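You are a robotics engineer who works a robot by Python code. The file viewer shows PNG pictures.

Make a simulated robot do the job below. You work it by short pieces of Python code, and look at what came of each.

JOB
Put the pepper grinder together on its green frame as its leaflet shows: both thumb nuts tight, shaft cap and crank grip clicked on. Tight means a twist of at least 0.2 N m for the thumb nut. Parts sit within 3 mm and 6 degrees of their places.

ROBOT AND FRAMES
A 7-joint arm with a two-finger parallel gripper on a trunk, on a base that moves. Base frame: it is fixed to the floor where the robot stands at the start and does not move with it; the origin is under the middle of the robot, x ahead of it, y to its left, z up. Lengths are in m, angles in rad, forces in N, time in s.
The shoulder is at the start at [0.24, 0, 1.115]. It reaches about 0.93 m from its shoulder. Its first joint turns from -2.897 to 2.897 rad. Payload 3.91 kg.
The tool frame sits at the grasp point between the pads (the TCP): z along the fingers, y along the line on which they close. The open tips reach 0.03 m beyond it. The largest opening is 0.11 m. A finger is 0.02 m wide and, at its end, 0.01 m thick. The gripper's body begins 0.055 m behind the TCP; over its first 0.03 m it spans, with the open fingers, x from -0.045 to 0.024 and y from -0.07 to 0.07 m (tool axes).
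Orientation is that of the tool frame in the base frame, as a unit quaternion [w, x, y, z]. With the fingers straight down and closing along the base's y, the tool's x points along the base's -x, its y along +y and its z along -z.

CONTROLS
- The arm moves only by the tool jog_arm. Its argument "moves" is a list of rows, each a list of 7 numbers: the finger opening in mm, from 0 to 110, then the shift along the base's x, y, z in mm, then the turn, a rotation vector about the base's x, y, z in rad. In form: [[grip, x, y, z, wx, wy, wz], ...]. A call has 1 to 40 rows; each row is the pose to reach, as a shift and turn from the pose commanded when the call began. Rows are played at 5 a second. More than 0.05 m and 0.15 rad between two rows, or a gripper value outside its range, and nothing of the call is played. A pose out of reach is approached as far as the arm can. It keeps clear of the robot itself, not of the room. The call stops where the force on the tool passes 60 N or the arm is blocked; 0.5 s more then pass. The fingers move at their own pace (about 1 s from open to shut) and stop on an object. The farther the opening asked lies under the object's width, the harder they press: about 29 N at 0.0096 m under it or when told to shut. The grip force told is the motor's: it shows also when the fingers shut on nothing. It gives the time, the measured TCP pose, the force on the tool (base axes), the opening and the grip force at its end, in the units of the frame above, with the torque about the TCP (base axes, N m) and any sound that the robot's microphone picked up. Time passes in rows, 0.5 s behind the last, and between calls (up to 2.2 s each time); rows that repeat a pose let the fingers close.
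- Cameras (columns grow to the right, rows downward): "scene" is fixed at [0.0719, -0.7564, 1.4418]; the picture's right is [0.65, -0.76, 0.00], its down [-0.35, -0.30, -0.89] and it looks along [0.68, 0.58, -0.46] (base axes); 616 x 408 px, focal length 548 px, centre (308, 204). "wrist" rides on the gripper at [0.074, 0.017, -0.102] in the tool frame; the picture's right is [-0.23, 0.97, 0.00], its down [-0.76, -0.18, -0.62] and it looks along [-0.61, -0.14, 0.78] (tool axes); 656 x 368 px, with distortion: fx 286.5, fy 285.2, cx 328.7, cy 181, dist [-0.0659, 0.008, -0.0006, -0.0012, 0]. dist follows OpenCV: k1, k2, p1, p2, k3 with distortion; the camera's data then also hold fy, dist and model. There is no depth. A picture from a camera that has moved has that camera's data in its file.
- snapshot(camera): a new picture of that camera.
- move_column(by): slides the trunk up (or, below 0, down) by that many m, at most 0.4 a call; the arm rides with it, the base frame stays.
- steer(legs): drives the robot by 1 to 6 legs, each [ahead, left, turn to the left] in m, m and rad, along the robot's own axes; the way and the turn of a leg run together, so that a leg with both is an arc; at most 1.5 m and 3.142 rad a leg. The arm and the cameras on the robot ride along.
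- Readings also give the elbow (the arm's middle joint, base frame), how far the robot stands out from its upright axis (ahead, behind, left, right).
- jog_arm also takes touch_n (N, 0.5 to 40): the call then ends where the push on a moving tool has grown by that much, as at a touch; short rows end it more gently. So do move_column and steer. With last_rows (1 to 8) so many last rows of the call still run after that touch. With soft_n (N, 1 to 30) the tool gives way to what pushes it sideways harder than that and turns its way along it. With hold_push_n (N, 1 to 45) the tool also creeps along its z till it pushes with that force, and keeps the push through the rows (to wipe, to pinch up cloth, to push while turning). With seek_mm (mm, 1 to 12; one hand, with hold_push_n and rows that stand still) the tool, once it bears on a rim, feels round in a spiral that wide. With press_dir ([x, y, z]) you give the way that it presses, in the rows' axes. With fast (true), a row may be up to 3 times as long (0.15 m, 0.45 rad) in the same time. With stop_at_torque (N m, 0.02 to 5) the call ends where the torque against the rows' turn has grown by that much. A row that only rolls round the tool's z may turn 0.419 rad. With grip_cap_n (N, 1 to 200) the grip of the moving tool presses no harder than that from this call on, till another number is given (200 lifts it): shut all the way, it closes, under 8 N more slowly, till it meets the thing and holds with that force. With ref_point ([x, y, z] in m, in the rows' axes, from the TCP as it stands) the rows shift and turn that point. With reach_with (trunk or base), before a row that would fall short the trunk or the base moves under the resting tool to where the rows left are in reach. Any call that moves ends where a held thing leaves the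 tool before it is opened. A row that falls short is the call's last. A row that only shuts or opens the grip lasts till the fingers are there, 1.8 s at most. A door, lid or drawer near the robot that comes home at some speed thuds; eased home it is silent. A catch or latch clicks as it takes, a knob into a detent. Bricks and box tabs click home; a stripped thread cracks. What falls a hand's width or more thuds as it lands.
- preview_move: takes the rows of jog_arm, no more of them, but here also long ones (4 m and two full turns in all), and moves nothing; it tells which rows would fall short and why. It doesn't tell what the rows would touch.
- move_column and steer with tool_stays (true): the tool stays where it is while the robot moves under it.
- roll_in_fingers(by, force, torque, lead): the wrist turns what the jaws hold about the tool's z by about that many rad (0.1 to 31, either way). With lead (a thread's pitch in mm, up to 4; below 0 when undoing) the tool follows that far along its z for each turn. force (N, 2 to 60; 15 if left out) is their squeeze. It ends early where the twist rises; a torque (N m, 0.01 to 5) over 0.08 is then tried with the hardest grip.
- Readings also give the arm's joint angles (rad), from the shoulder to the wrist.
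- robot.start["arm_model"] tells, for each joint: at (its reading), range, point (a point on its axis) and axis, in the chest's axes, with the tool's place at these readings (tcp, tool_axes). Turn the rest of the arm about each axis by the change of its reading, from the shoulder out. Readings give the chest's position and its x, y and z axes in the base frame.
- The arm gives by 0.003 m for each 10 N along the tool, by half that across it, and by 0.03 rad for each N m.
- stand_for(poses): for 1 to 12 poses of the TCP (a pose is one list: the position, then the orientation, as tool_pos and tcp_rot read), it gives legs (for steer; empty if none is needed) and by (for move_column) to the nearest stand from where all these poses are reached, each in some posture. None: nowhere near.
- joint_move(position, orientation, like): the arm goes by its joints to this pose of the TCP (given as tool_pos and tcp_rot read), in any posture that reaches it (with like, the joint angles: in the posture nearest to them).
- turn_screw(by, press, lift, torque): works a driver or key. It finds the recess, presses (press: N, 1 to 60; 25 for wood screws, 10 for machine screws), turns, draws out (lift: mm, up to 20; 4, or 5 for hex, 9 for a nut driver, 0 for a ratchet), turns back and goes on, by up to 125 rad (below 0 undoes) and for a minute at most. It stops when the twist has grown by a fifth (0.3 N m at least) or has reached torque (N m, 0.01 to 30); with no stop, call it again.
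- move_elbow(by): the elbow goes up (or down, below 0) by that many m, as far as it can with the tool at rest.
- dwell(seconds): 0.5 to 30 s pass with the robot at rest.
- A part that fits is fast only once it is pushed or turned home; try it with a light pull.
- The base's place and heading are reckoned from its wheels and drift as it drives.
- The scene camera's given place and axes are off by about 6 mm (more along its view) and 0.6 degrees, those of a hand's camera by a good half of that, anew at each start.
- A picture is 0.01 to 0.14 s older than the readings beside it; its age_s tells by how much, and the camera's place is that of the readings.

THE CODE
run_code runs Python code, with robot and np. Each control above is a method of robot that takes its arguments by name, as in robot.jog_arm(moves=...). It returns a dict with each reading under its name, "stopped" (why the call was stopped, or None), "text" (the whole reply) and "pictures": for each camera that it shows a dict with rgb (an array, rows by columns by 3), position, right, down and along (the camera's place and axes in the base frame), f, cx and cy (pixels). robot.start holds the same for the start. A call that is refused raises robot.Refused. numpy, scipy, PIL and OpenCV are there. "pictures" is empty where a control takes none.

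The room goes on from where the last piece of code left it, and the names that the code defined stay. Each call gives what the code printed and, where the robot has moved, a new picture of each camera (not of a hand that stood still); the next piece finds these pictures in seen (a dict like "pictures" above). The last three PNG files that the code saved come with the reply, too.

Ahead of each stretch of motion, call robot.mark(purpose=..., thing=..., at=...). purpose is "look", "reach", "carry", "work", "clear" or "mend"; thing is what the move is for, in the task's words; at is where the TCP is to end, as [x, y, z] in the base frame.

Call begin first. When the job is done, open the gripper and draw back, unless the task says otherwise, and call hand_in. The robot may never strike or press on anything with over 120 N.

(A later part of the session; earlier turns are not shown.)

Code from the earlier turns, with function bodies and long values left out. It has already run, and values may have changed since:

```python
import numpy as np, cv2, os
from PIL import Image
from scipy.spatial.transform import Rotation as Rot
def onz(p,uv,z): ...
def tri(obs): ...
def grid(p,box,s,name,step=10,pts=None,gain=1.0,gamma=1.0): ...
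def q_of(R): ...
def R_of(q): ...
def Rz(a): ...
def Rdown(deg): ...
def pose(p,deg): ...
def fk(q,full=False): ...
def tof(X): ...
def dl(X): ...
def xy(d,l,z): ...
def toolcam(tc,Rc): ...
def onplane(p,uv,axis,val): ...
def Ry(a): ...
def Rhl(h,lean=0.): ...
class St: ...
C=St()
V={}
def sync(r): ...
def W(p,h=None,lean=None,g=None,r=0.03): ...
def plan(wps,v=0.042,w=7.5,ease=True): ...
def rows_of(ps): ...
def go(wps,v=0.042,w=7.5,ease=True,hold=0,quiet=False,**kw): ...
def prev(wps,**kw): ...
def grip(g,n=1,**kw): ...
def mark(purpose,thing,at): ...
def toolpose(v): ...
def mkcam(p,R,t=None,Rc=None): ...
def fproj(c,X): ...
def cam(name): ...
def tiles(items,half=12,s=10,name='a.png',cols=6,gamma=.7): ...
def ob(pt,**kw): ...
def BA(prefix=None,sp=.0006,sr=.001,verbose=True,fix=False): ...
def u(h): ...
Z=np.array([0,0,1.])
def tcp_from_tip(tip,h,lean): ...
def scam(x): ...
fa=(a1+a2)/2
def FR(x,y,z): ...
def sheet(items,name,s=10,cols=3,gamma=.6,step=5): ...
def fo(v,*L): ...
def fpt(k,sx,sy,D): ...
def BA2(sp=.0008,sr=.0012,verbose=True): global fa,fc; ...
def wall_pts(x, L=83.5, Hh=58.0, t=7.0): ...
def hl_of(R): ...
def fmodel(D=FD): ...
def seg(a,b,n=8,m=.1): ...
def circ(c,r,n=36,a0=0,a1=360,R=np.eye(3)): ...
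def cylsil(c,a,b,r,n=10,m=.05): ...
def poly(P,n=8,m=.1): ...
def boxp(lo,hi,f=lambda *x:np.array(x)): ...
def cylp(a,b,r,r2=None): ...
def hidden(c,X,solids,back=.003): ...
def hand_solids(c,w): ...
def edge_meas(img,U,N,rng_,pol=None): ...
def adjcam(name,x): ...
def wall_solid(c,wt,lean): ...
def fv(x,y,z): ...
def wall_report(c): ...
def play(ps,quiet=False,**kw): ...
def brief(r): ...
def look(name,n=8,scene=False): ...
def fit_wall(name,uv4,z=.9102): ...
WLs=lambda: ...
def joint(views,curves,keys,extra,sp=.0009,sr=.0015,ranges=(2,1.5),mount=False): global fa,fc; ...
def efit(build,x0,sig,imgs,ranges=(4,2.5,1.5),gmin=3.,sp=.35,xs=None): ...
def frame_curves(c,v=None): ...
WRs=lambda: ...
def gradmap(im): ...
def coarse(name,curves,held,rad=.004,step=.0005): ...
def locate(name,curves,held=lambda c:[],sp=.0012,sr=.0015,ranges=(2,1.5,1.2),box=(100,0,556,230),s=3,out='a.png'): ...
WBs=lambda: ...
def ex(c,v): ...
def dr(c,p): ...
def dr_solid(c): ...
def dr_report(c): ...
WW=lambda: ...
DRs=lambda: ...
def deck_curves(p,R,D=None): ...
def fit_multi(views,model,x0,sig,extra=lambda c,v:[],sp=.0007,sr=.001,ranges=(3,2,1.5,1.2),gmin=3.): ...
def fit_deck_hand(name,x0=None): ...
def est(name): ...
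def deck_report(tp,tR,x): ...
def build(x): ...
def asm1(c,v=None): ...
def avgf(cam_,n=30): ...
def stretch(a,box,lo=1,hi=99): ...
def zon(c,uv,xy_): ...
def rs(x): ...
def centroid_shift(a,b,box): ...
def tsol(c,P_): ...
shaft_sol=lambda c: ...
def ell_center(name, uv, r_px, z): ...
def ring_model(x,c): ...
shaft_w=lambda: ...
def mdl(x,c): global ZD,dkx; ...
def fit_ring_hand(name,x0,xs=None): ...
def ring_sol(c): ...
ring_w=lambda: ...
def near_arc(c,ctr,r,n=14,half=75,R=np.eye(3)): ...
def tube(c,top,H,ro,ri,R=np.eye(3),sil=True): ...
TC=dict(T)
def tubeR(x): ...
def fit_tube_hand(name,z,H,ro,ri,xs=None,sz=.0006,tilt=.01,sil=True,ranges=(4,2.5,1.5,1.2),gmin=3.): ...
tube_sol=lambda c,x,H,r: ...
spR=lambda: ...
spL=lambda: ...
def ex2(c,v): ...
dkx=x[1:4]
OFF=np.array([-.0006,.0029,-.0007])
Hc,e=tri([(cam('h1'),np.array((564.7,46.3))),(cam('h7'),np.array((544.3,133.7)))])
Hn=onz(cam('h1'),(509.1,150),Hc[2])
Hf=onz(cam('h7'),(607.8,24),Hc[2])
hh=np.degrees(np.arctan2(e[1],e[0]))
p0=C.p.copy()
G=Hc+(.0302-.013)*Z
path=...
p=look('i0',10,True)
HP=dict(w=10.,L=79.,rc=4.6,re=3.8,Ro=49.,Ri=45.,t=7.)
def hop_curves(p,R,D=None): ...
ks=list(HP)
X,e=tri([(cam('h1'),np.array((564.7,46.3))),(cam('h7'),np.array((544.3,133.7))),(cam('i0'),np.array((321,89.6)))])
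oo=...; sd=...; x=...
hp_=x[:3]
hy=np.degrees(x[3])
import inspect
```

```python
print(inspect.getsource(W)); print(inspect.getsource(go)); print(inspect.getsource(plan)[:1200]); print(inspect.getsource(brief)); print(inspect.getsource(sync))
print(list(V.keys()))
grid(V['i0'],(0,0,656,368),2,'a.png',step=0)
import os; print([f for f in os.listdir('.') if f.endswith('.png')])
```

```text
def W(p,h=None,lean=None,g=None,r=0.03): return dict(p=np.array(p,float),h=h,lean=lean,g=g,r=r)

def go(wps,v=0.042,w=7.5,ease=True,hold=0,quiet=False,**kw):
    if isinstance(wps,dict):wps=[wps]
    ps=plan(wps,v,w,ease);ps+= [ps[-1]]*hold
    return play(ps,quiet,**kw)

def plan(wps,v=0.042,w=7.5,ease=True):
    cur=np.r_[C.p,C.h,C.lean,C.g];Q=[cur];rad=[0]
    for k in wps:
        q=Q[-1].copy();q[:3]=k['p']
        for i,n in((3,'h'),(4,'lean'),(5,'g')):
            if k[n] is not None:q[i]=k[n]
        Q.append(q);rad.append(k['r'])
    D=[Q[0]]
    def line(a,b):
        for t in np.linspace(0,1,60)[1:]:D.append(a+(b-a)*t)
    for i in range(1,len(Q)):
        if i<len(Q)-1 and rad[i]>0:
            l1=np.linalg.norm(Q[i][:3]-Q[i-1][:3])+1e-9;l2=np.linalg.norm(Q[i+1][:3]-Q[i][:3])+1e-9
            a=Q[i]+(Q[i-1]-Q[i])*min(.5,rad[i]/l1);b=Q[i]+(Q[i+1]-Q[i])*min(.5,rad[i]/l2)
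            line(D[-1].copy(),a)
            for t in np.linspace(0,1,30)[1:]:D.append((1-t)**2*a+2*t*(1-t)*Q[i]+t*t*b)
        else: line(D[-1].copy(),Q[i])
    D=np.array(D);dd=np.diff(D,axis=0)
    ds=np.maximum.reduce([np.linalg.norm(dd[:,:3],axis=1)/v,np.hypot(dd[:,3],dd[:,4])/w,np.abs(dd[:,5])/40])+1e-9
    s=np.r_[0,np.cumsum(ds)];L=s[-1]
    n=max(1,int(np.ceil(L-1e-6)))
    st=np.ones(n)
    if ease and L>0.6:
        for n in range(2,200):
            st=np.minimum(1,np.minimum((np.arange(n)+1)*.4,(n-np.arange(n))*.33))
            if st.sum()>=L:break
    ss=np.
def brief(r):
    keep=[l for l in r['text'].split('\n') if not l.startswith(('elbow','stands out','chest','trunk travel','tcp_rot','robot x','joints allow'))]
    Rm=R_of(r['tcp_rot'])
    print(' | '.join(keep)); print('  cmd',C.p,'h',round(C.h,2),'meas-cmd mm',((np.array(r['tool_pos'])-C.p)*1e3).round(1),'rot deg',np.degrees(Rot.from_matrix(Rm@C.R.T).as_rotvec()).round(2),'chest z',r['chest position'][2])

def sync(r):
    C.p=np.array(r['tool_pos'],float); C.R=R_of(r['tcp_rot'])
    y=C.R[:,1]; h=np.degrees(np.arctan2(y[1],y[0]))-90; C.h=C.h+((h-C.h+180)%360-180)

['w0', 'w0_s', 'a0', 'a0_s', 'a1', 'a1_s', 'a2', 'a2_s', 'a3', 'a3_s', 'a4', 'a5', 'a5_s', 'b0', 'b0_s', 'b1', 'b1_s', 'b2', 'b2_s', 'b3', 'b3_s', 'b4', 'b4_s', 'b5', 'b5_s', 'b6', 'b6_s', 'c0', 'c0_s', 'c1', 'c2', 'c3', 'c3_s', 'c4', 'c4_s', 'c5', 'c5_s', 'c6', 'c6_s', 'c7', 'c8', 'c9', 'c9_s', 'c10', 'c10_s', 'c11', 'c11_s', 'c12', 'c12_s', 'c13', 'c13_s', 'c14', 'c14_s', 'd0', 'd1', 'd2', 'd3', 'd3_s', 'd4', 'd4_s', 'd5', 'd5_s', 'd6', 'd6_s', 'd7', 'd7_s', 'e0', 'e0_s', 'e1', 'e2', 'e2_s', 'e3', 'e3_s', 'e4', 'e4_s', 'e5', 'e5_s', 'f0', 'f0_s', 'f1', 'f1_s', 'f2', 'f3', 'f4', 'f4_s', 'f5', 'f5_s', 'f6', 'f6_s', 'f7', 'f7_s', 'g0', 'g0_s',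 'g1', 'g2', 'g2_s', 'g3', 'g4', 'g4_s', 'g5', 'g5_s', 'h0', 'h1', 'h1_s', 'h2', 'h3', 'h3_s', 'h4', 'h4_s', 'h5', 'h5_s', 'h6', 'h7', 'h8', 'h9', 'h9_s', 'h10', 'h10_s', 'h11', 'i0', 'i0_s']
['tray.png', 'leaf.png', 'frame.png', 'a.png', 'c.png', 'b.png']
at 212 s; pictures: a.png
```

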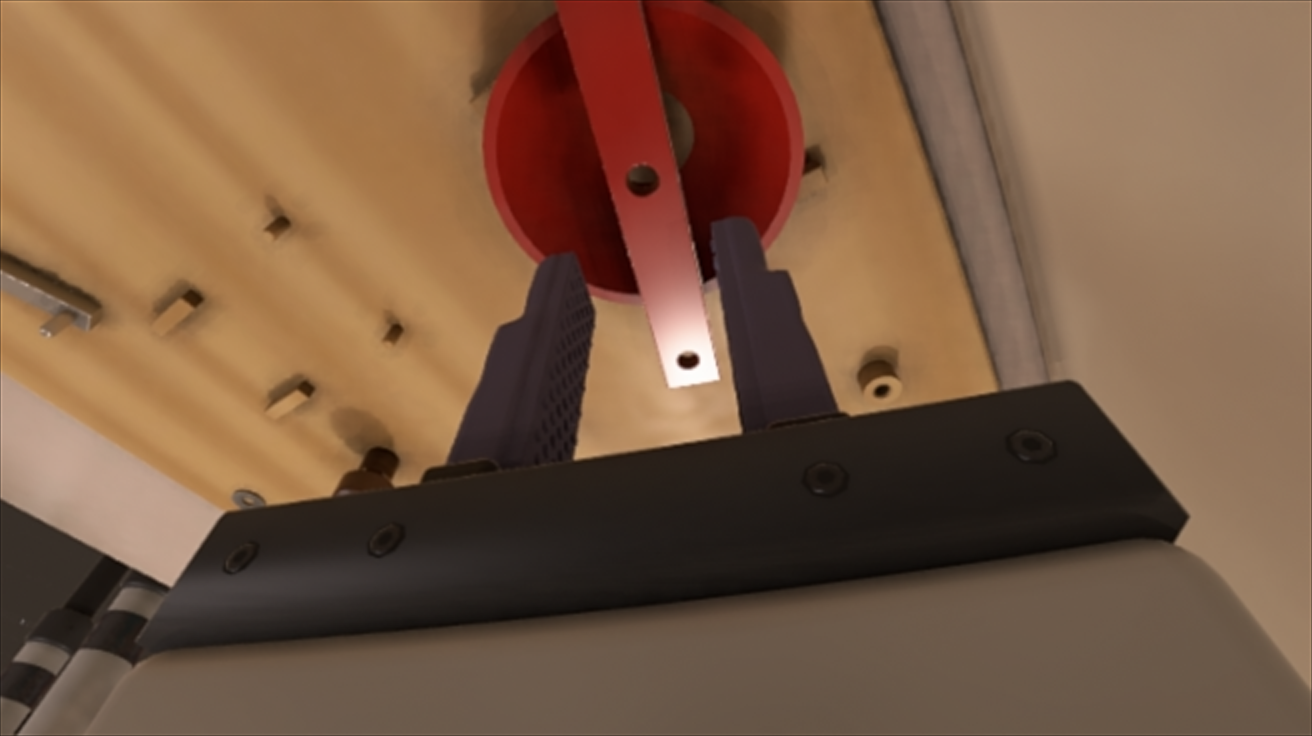

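View leaf.png

```text
The path leaf.png is not an absolute path, it should start with `/`. Maybe you meant /leaf.png?
```

```python
print(os.getcwd())
im=Image.open('leaf.png');print(im.size);im.save('b.png')
grid(V['i0_s'],(0,0,616,408),2,'c.png',step=0)
```

```text
/workdir/runs/start0
(1330, 1440)
at 212 s; pictures: b.png, c.png
```

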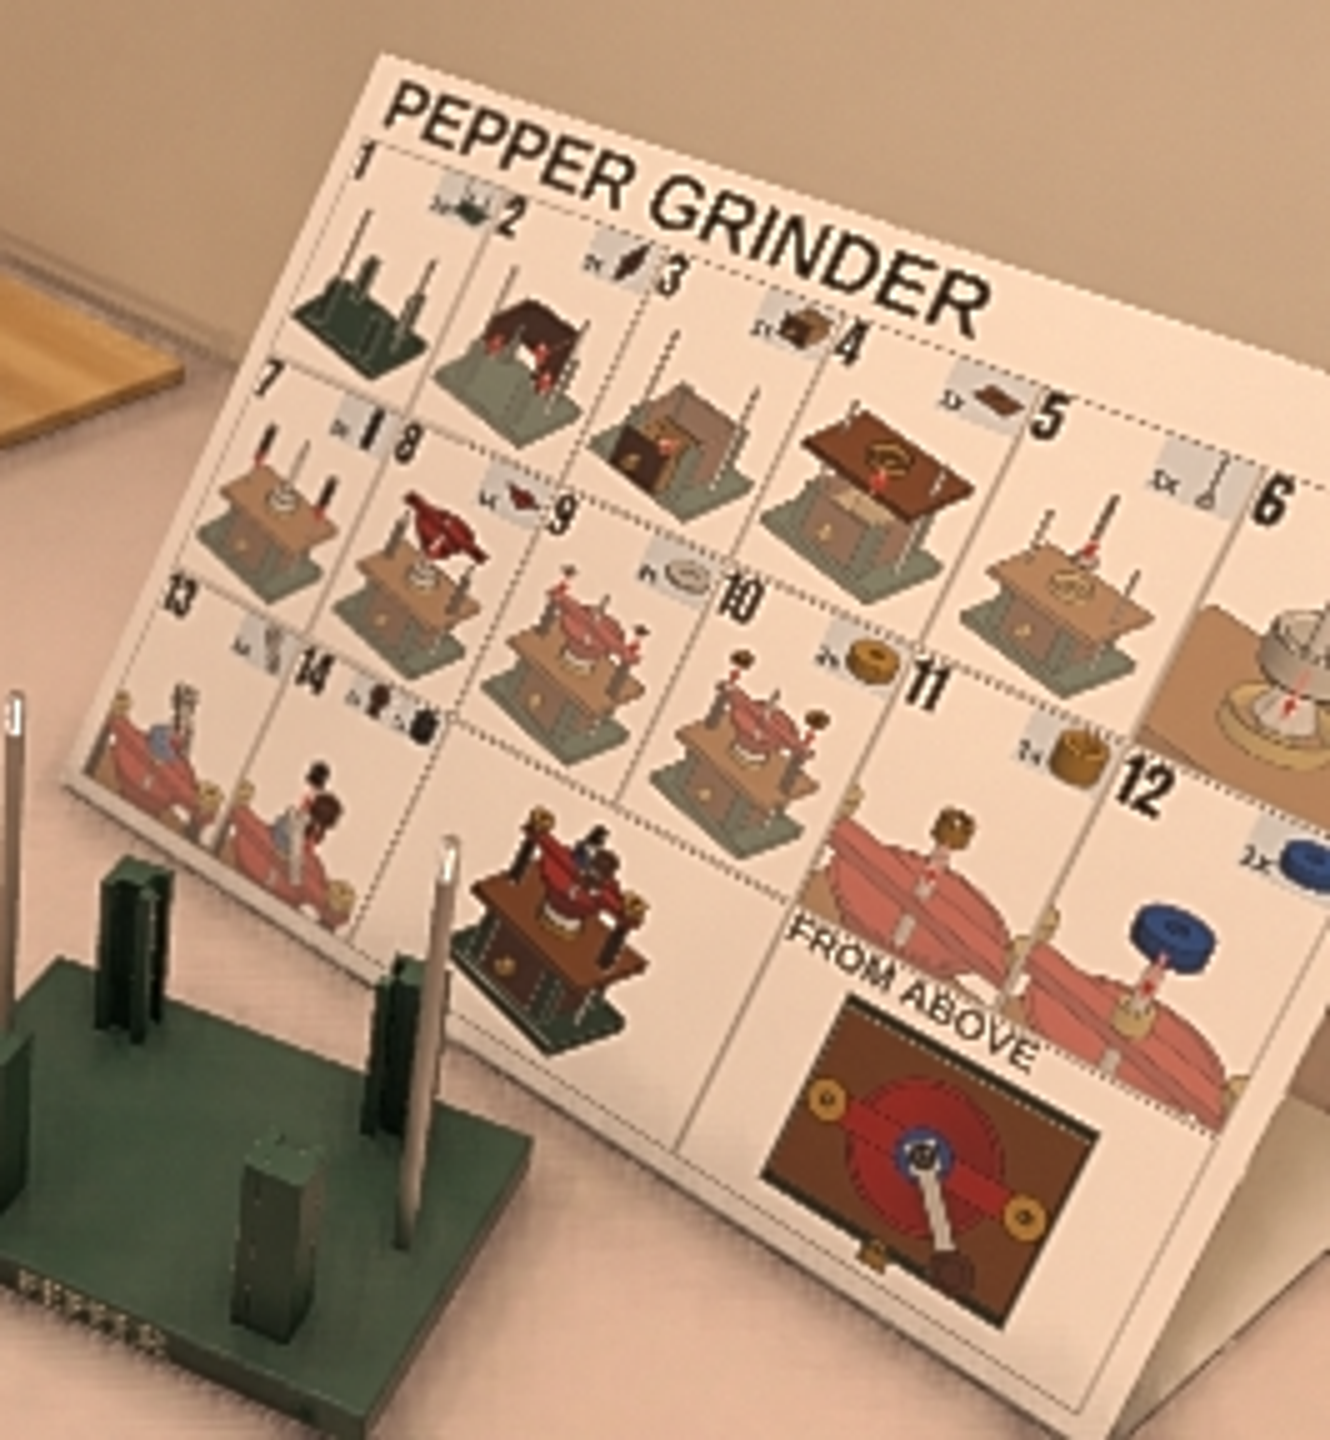

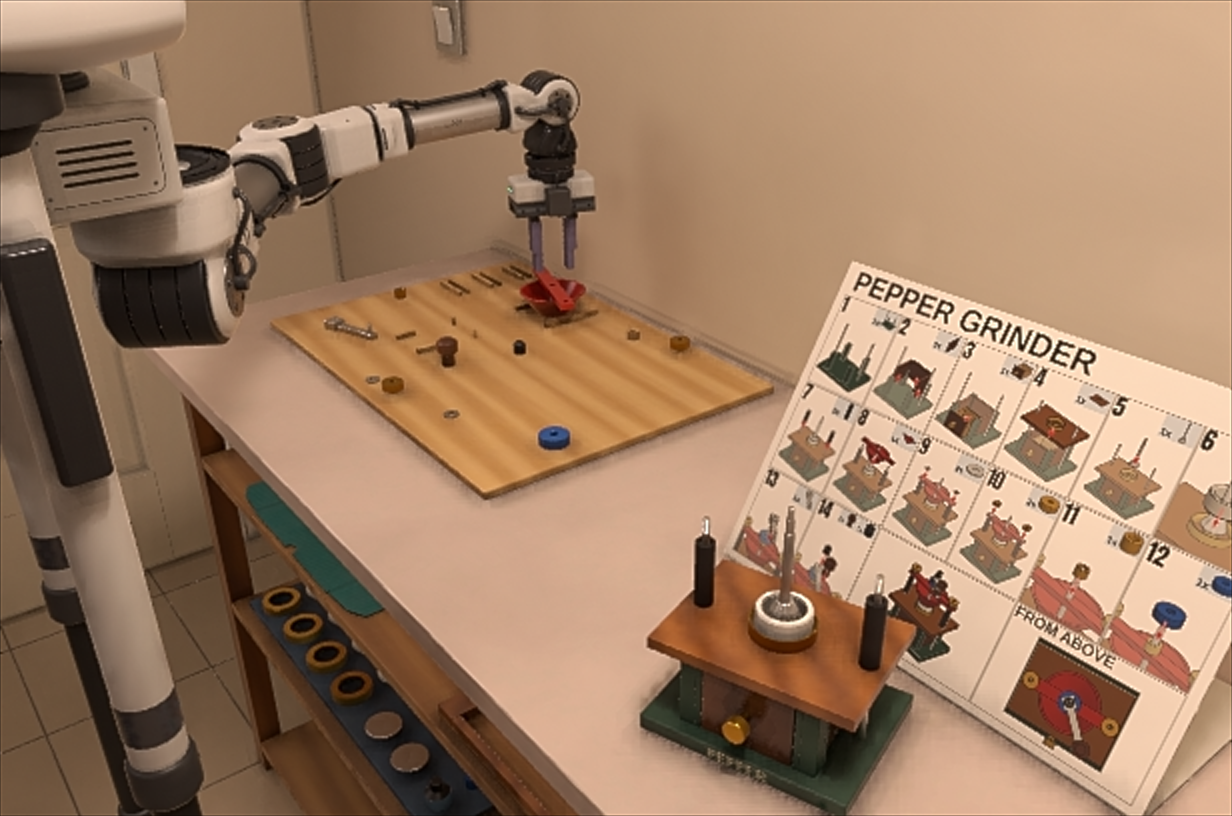

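```python
G=hp_+(.0302-.013)*Z;Gc=C.p+(G-cam('i0')['tp']);print(G,Gc)
mark('reach','red hopper',G)
r=go([W(Gc+.018*Z,hy,0,32,r=.01),W(Gc,hy,0,30)],v=.02)
look('i1')
def hm(x,c): return hop_curves(x[:3],Rot.from_euler('z',x[3],degrees=True).as_matrix())
def hop_hand(name,x0,sig=(.002,.001,.001,.01,.01,.01),ranges=(4,2.5,1.5,1.2)):
    R0=np.diag([1.,-1,-1])
    def build(x):
        cur,sol=hop_curves(x[:3],Rot.from_rotvec(x[3:]).as_matrix()@R0);return [(TC,cur,sol+hand_solids(TC,V[name]['width']))]
    x,sd,o=efit(build,x0,sig,[V[name]['rgb']],ranges)
    print(name,(x[:3]*1e3).round(2),np.degrees(x[3:]).round(2),'sd',(sd[:3]*1e3).round(2),np.degrees(sd[3:]).round(2))
    grid(V[name],(130,0,530,260),3,'a.png',step=20,gamma=.6,pts=o[0]);return x
xh=hop_hand('i1',[0,0,.0172,0,0,0])
```

```text
[1.1307 0.2759 0.9095] [1.1308 0.2736 0.9094]
time: 213.3 | tool_pos: [1.1305, 0.2755, 0.9102] | contact_force: [0.3, 0.9, -0.2] | torque: [-0.01, -0.01, -0.02] | width: 0.0343 | gripper_force: 0.1 | joint angles: [-1.011, 1.56, 1.553, 1.094, -1.552, -1.583, 1.813]
  cmd [1.1308 0.2736 0.9094] h -121.48 meas-cmd mm [-0.3  1.9  0.8] rot deg [0.2  0.11 0.05] chest z 1.1135
efit n [122] med [0.19]
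i1 [-0.24  0.42 17.61] [-0.15 -0.15 -0.17] sd [0.05 0.04 0.09] [0.15 0.17 0.07]
at 213 s; pictures: scene, wrist, a.png
```

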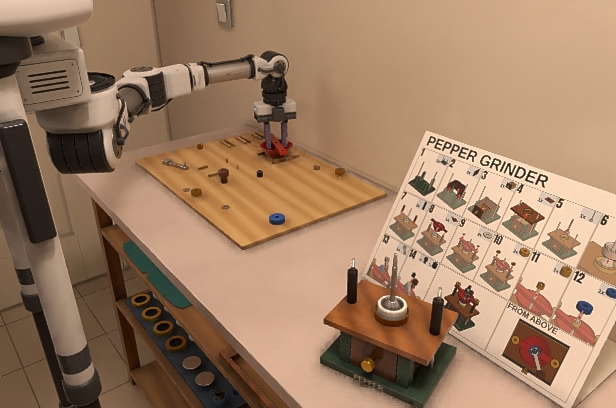

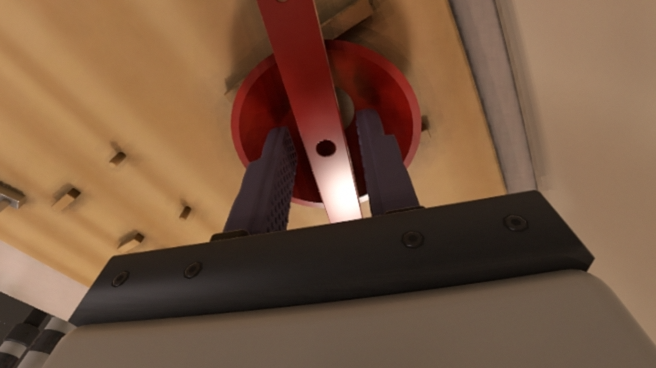

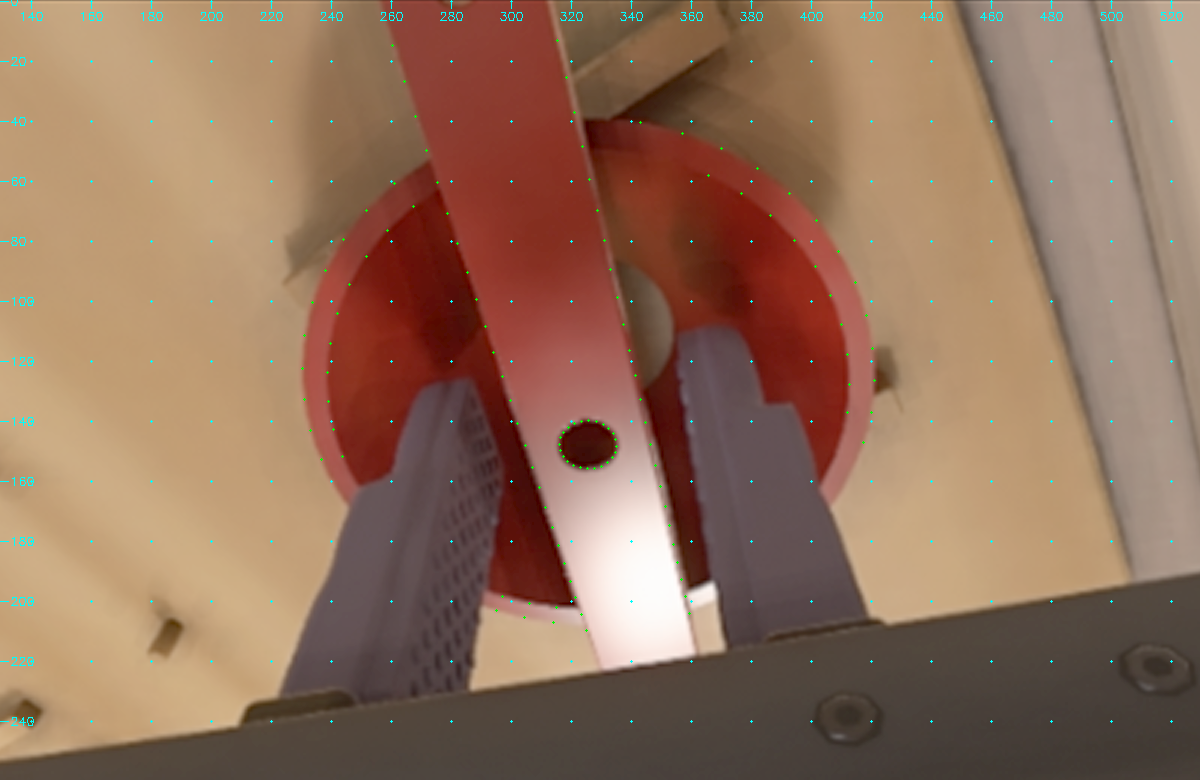

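```python
r=grip(0,2)
p0=C.p.copy()
hF=fa-90
Tg=FR(dkx[0],dkx[1],200+17.6)
mark('carry','red hopper',FR(dkx[0],dkx[1],134.6+17.6))
wps=[W(p0+.07*Z,r=.04),W([.83,-.04,1.12],-100,r=.12),W(FR(dkx[0],dkx[1],268)-OFF,hF,r=.02),W(FR(dkx[0],dkx[1],232+17.6)-OFF,hF)]
if 0.015<r['width']<0.023:
    prev(wps)
    r=go(wps)
    look('i2',scene=True)
    xh=hop_hand('i2',xh)
    grid(V['i2_s'],(300,150,500,400),5,'b.png',step=20,gamma=.7)
```

```text
time: 214.1 | tool_pos: [1.1305, 0.2754, 0.9103] | contact_force: [-0.2, -0.5, 0.0] | mean force: [0.31, 0.04, -0.32] | torque: [0.01, 0.03, 0.0] | width: 0.0194 | gripper_force: 29.8 | joint angles: [-1.009, 1.56, 1.553, 1.094, -1.552, -1.585, 1.813]
  cmd [1.1308 0.2736 0.9094] h -121.48 meas-cmd mm [-0.3  1.8  0.9] rot deg [0.2  0.11 0.05] chest z 1.1135
25 rows: every row is in reach
time: 219.5 | tool_pos: [0.645, -0.4249, 1.1042] | contact_force: [0.5, 0.2, -1.3] | torque: [0.02, 0.03, 0.03] | width: 0.0194 | gripper_force: 28.7 | joint angles: [0.34, 1.953, 1.501, 1.393, -1.939, -1.702, -0.426]
  cmd [ 0.6451 -0.425   1.1035] h -89.88 meas-cmd mm [-0.1  0.1  0.7] rot deg [0.   0.   0.04] chest z 1.1132
efit n [110] med [0.13]
i2 [-0.28 -0.08 17.77] [-0.06 -0.17  0.46] sd [0.05 0.04 0.08] [0.13 0.19 0.07]
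at 220 s; pictures: scene, wrist, a.png, b.png
```

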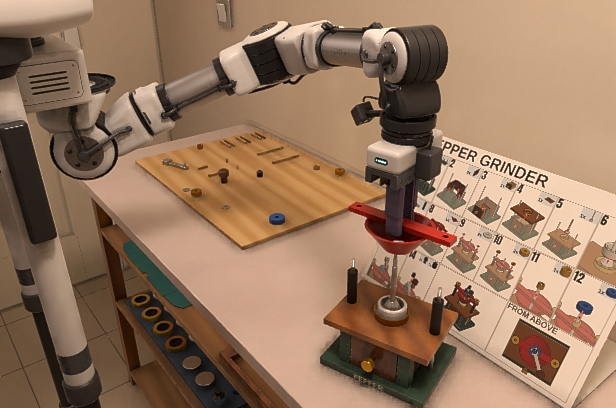

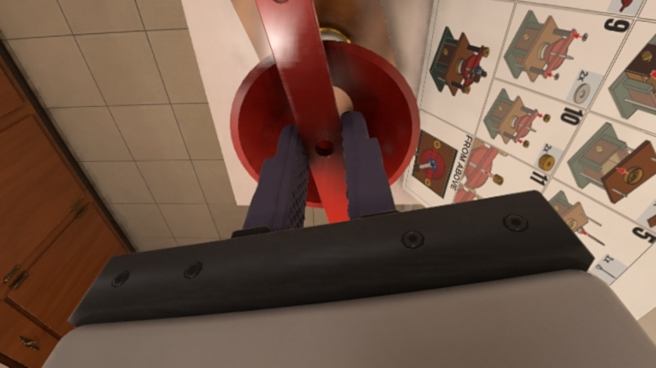

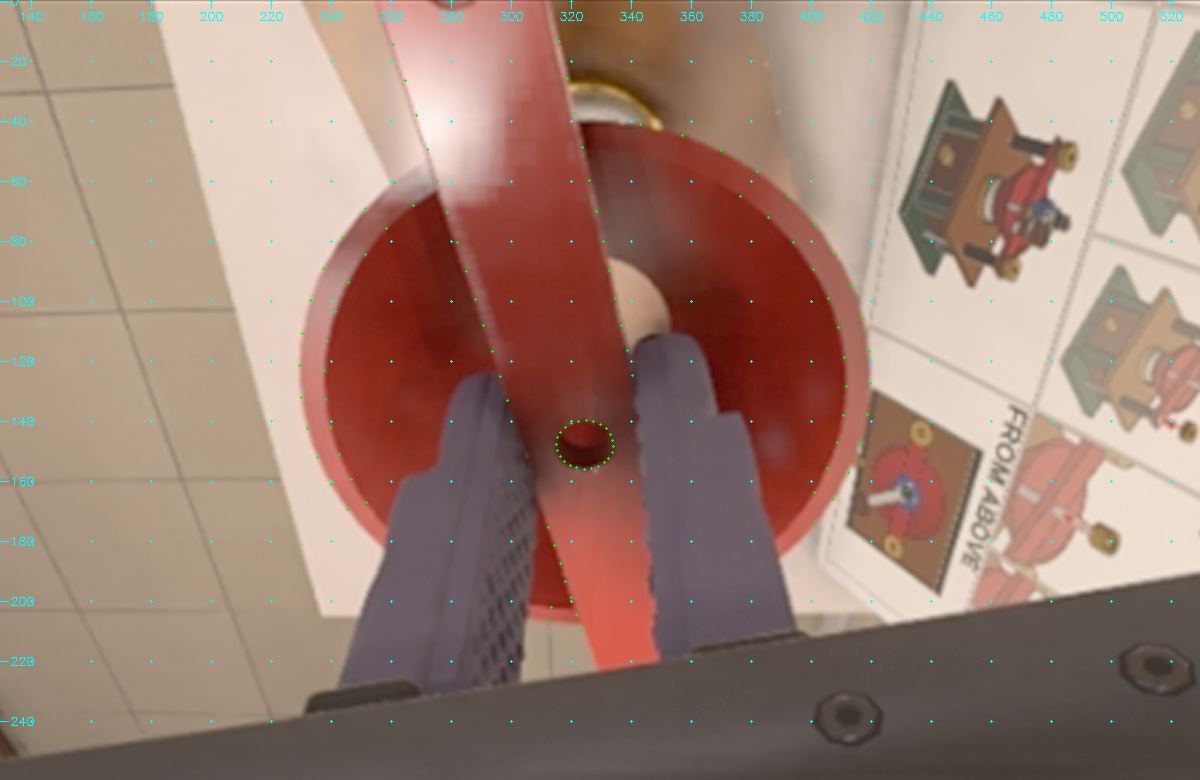

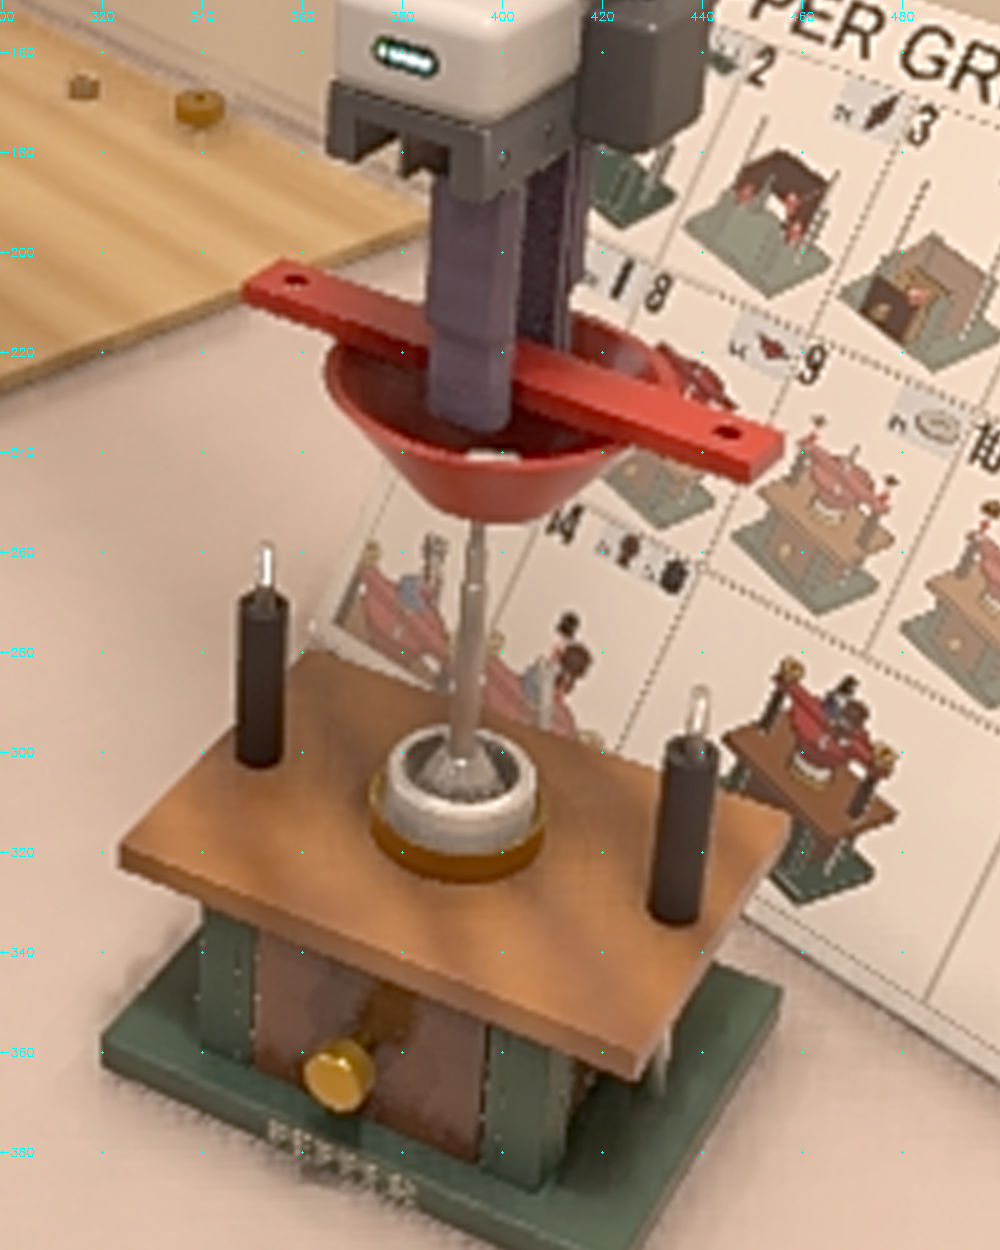

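```python
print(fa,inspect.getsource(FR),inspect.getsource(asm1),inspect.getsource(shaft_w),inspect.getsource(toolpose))
hF=np.degrees(fa)-90
R0=np.diag([1.,-1,-1])
def hop_world(p,R,x): return p+R@x[:3],R@Rot.from_rotvec(x[3:]).as_matrix()@R0
def hop_report(p,R,tag):
    a=p+R[:,0]*.068;b=p-R[:,0]*.068
    print(tag,'centre',tof(p).round(2),'holes',tof(a).round(2),tof(b).round(2),'roll',np.degrees(R[2,1]).round(2))
pe,Re=est('i2');ph,Rh=hop_world(pe,Re,xh);hop_report(ph,Rh,'est')
def hop_scene(name,ph,Rh):
    c=cam(name+'_s');pe,Re=est(name);cw=mkcam(pe,Re);cw['tp']=pe;cw['tR']=Re
    def build(x):
        R=Rot.from_rotvec(x[3:]).as_matrix()@Rh;p=ph+x[:3]
        cur,sol=hop_curves(p,R);f=lambda x,y,z:p+R@np.array([x,y,z])*1e-3
        s=-np.sign((R[:,1]@(p-c['position'])));e=-np.sign((R[:,0]@(p-c['position'])))
        cur+=[seg(f(a*50,s*HP['w'],-HP['t']),f(a*HP['L'],s*HP['w'],-HP['t']),10,.05) for a in(1,-1)]
        return [(c,cur,sol+hand_solids(cw,V[name]['width']))]
    x,sd,o=efit(build,np.zeros(6),[.001,.001,.0005,.003,.003,.005],[c['rgb']],(2,1.5,1.2))
    R=Rot.from_rotvec(x[3:]).as_matrix()@Rh;p=ph+x[:3];hop_report(p,R,'scene');print((sd[:3]*1e3).round(2))
    U=fproj(c,p[None])[0];grid(c,(int(U[0])-70,int(U[1])-50,int(U[0])+70,int(U[1])+70),8,'b.png',step=20,gamma=.7,pts=o[0]);return p,R
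hop_scene('i2',ph,Rh)
```

```text
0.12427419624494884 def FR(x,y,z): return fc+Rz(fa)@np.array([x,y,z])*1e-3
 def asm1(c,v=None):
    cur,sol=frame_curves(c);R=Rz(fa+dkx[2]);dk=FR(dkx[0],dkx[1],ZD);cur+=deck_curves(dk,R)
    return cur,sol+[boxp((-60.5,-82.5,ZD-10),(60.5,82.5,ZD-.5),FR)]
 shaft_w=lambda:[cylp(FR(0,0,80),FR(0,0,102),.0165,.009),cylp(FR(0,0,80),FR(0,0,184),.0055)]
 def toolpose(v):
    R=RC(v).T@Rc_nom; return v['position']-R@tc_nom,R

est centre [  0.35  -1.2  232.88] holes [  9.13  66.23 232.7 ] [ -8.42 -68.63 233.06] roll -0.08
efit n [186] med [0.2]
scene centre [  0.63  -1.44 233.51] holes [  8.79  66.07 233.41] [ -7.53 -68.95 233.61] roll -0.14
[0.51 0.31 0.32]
at 220 s; pictures: b.png
```

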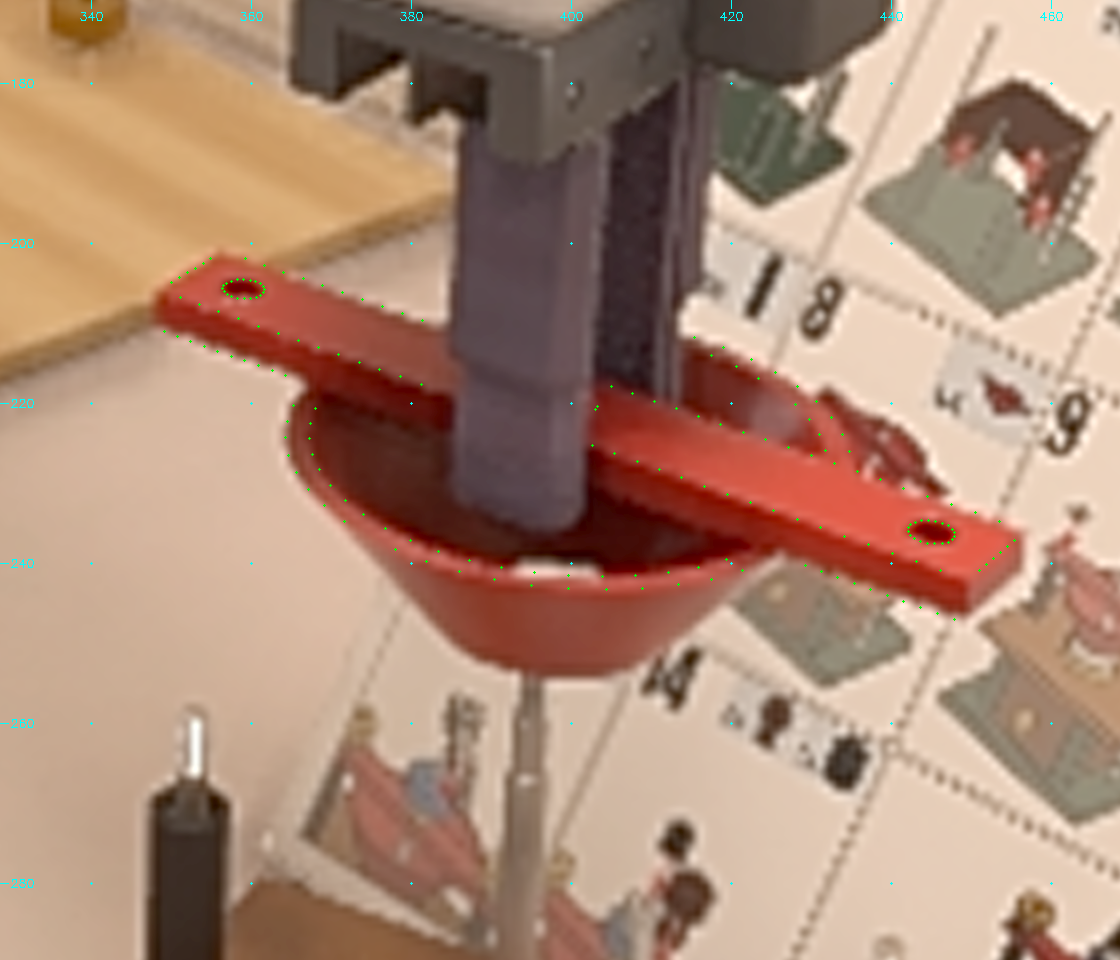

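```python
fad=np.degrees(fa)
p1=C.p+fv(-.45,1.8,0)
mark('carry','red hopper',FR(0,.4,134.6+17.6))
r=go([W(p1-.025*Z,C.h+7.2,r=.008),W(p1-.040*Z)],v=.02,w=5,quiet=True)
r=go(W(p1-.053*Z),v=.005,ease=False,touch_n=3)
look('i3',scene=True)
xh=hop_hand('i3',xh)
pe,Re=est('i3');ph,Rh=hop_world(pe,Re,xh);hop_report(ph,Rh,'est');hop_scene('i3',ph,Rh)
grid(V['i3'],(295,120,355,175),16,'c.png',step=10,gamma=.6)
```

```text
Traceback (most recent call last):
  File "code85", line 4, in <module>
    r=go([W(p1-.025*Z,C.h+7.2,r=.008),W(p1-.040*Z)],v=.02,w=5,quiet=True)
  File "code10", line 69, in go
    return play(ps,quiet,**kw)
  File "code29", line 7, in play
    r=robot.jog_arm(moves=rows_of(ch),**kw);C.last=r
Refused: row 1 steps farther than a row can; nothing moved
at 220 s; pictures: scene, wrist
```

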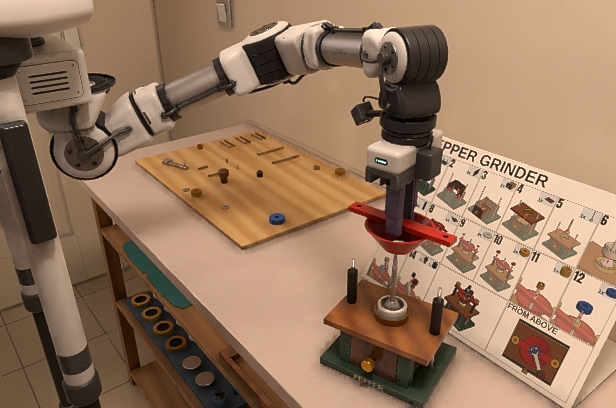

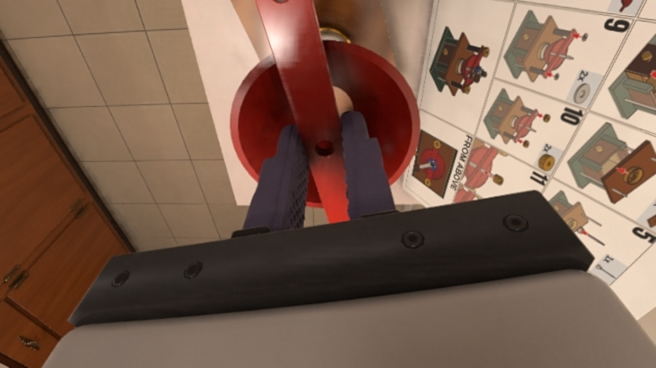

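```python
print(p1,C.p,C.h,Z)
ps=plan([W(p1-.025*Z,C.h+7.2,r=.008),W(p1-.040*Z)],.02,5,True);print(np.round(rows_of(ps)[:3],3))
```

```text
[ 0.6444 -0.4233  1.1035] [ 0.6451 -0.425   1.1035] -89.87572580375505 [0. 0. 1.]
[[  0.     -0.182   0.469  -6.78    0.      0.     -0.54 ]
 [  0.     -0.543   1.403 -20.674  -0.     -0.     -1.62 ]
 [  0.     -0.67    1.73  -33.556  -0.     -0.     -2.543]]
at 220 s; pictures: none, as the robot has not moved
```

```python
print(C.R.round(3), C.h)
import types
used={}
for k,f in list(globals().items()):
    if isinstance(f,types.FunctionType) and f.__globals__ is globals():
        def names(co):
            s=set(co.co_names)
            for c in co.co_consts:
                if isinstance(c,types.CodeType): s|=names(c)
            return s
        for n in names(f.__code__):
            if n in globals() and not isinstance(globals()[n],(types.ModuleType,)): used.setdefault(n,[]).append(k)
print({n:v[:3] for n,v in used.items() if not callable(globals()[n])})
print(sorted(n for n in used if callable(globals()[n])))
```

```text
[[-0.002  1.     0.   ]
 [ 1.     0.002  0.   ]
 [ 0.     0.    -1.   ]] -89.87572580375505
{'T': ['ray', 'proj', 'tof'], 'robot': ['avg', 'play', 'prev'], 'x': ['height', 'BA', 'BA2'], 'R0': ['Rdown', 'Rhl', 'hop_world'], 'pts_': ['fk'], 'qa': ['fk'], 'TA': ['fk'], 'ax_': ['fk'], 'tcp0': ['fk'], 'fc': ['tof', 'FR', 'BA2'], 'fa': ['tof', 'FR', 'BA2'], 'TH': ['dl', 'xy'], 'W0': ['toolcam'], 'p': ['brief', 'sync', 'plan'], 'C': ['brief', 'sync', 'plan'], 'LOG': ['play'], 'V': ['look', 'cam', 'tiles'], 'tc_nom': ['toolpose', 'BA', 'BA2'], 'Rc_nom': ['toolpose', 'BA', 'BA2'], 'MT': ['mkcam', 'BA', 'BA2'], 't': ['mkcam', 'BA', 'BA2'], 'SC': ['cam', 'rs', 'build'], 'OBS': ['ob', 'BA', 'BA2'], 'PT': ['BA', 'BA2'],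 'FING': ['BA', 'BA2'], 'SC0': ['scam'], 'FOB': ['fo', 'BA2'], 'FD': ['BA2', 'frame_curves', 'joint'], 'RTIP': ['frame_curves'], 'wl': ['wall_report'], 'wt': ['wall_report'], 'wt3': ['ex'], 'wt2': ['ex'], 'wt1': ['ex'], 'vs': ['rs'], 'a0': ['rs'], 'so': ['rs'], 'xd': ['dr'], 'DK': ['deck_curves'], 'OFF': ['est'], 'dkx': ['asm1', 'mdl', 'ring_w'], 'ZD': ['asm1', 'mdl'], 'xr': ['ring_sol'], 'RB': ['tubeR'], 'TC': ['fit_tube_hand', 'hop_hand'], 'SPH': ['ex2'], 'xh': ['ex2'], 'SPR': ['ex2'], 'HP': ['hop_curves', 'hop_scene']}
['ConvexHull', 'FR', 'KD', 'RC', 'R_of', 'Rdown', 'Rhl', 'Rot', 'Ry', 'Rz', 'WBs', 'WLs', 'WRs', 'adjcam', 'asm1', 'avg', 'boxp', 'brief', 'cam', 'circ', 'coarse', 'crop', 'cylp', 'cylsil', 'deck_curves', 'dr', 'edge_meas', 'efit', 'est', 'fproj', 'fpt', 'frame_curves', 'gradmap', 'grid', 'hand_solids', 'height', 'hidden', 'hl_of', 'hop_curves', 'hop_report', 'least_squares', 'map_coordinates', 'mark', 'mkcam', 'near_arc', 'onz', 'plan', 'play', 'poly', 'proj', 'q_of', 'ray', 'ring_sol', 'ring_w', 'rows_of', 'seg', 'shaft_sol', 'shaft_w', 'spR', 'tof', 'toolcam', 'toolpose', 'tri', 'tsol', 'tube', 'tubeR', 'tube_sol', 'wall_solid']
at 220 s; pictures: none, as the robot has not moved
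```

```python
R0=np.diag([-1.,1,-1]);RHH=np.diag([1.,-1,-1])
def hop_world(p,R,x): return p+R@x[:3],R@Rot.from_rotvec(x[3:]).as_matrix()@RHH
e_=Rot.from_matrix(C.R@Rhl(C.h,C.lean).T).magnitude();print(e_);assert e_<1e-3
mark('carry','red hopper',FR(0,.4,134.6+17.6))
r=go([W(p1-.025*Z,C.h+7.2,r=.008),W(p1-.040*Z)],v=.02,w=5,quiet=True)
r=go(W(p1-.053*Z),v=.005,ease=False,touch_n=3)
look('i3',scene=True)
xh=hop_hand('i3',xh)
pe,Re=est('i3');ph,Rh=hop_world(pe,Re,xh);hop_report(ph,Rh,'est');hop_scene('i3',ph,Rh)
_=grid(V['i3'],(295,120,355,175),16,'c.png',step=10,gamma=.6)
```

```text
0.0
time: 221.7 | tool_pos: [0.643, -0.4209, 1.051] | contact_force: [0.5, 0.0, -1.8] | torque: [-0.02, 0.01, 0.0] | width: 0.0194 | gripper_force: 29.3 | joint angles: [0.314, 1.899, 1.559, 1.48, -1.897, -1.613, -0.585]
  cmd [ 0.6444 -0.4233  1.0505] h -82.68 meas-cmd mm [-1.4  2.4  0.5] rot deg [0.16 0.01 0.13] chest z 1.1129
efit n [108] med [0.18]
i3 [-0.32 -0.04 17.72] [0.04 0.01 0.47] sd [0.05 0.04 0.08] [0.13 0.2  0.07]
est centre [ -0.94   1.67 179.3 ] holes [ -0.69  69.66 179.4 ] [ -1.18 -66.33 179.19] roll 0.03
efit n [182] med [0.17]
scene centre [ -0.6    1.8  179.71] holes [ -1.    69.8  179.79] [ -0.21 -66.2  179.64] roll -0.01
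[0.47 0.29 0.34]
at 222 s; pictures: scene, wrist, a.png, b.png, c.png
```

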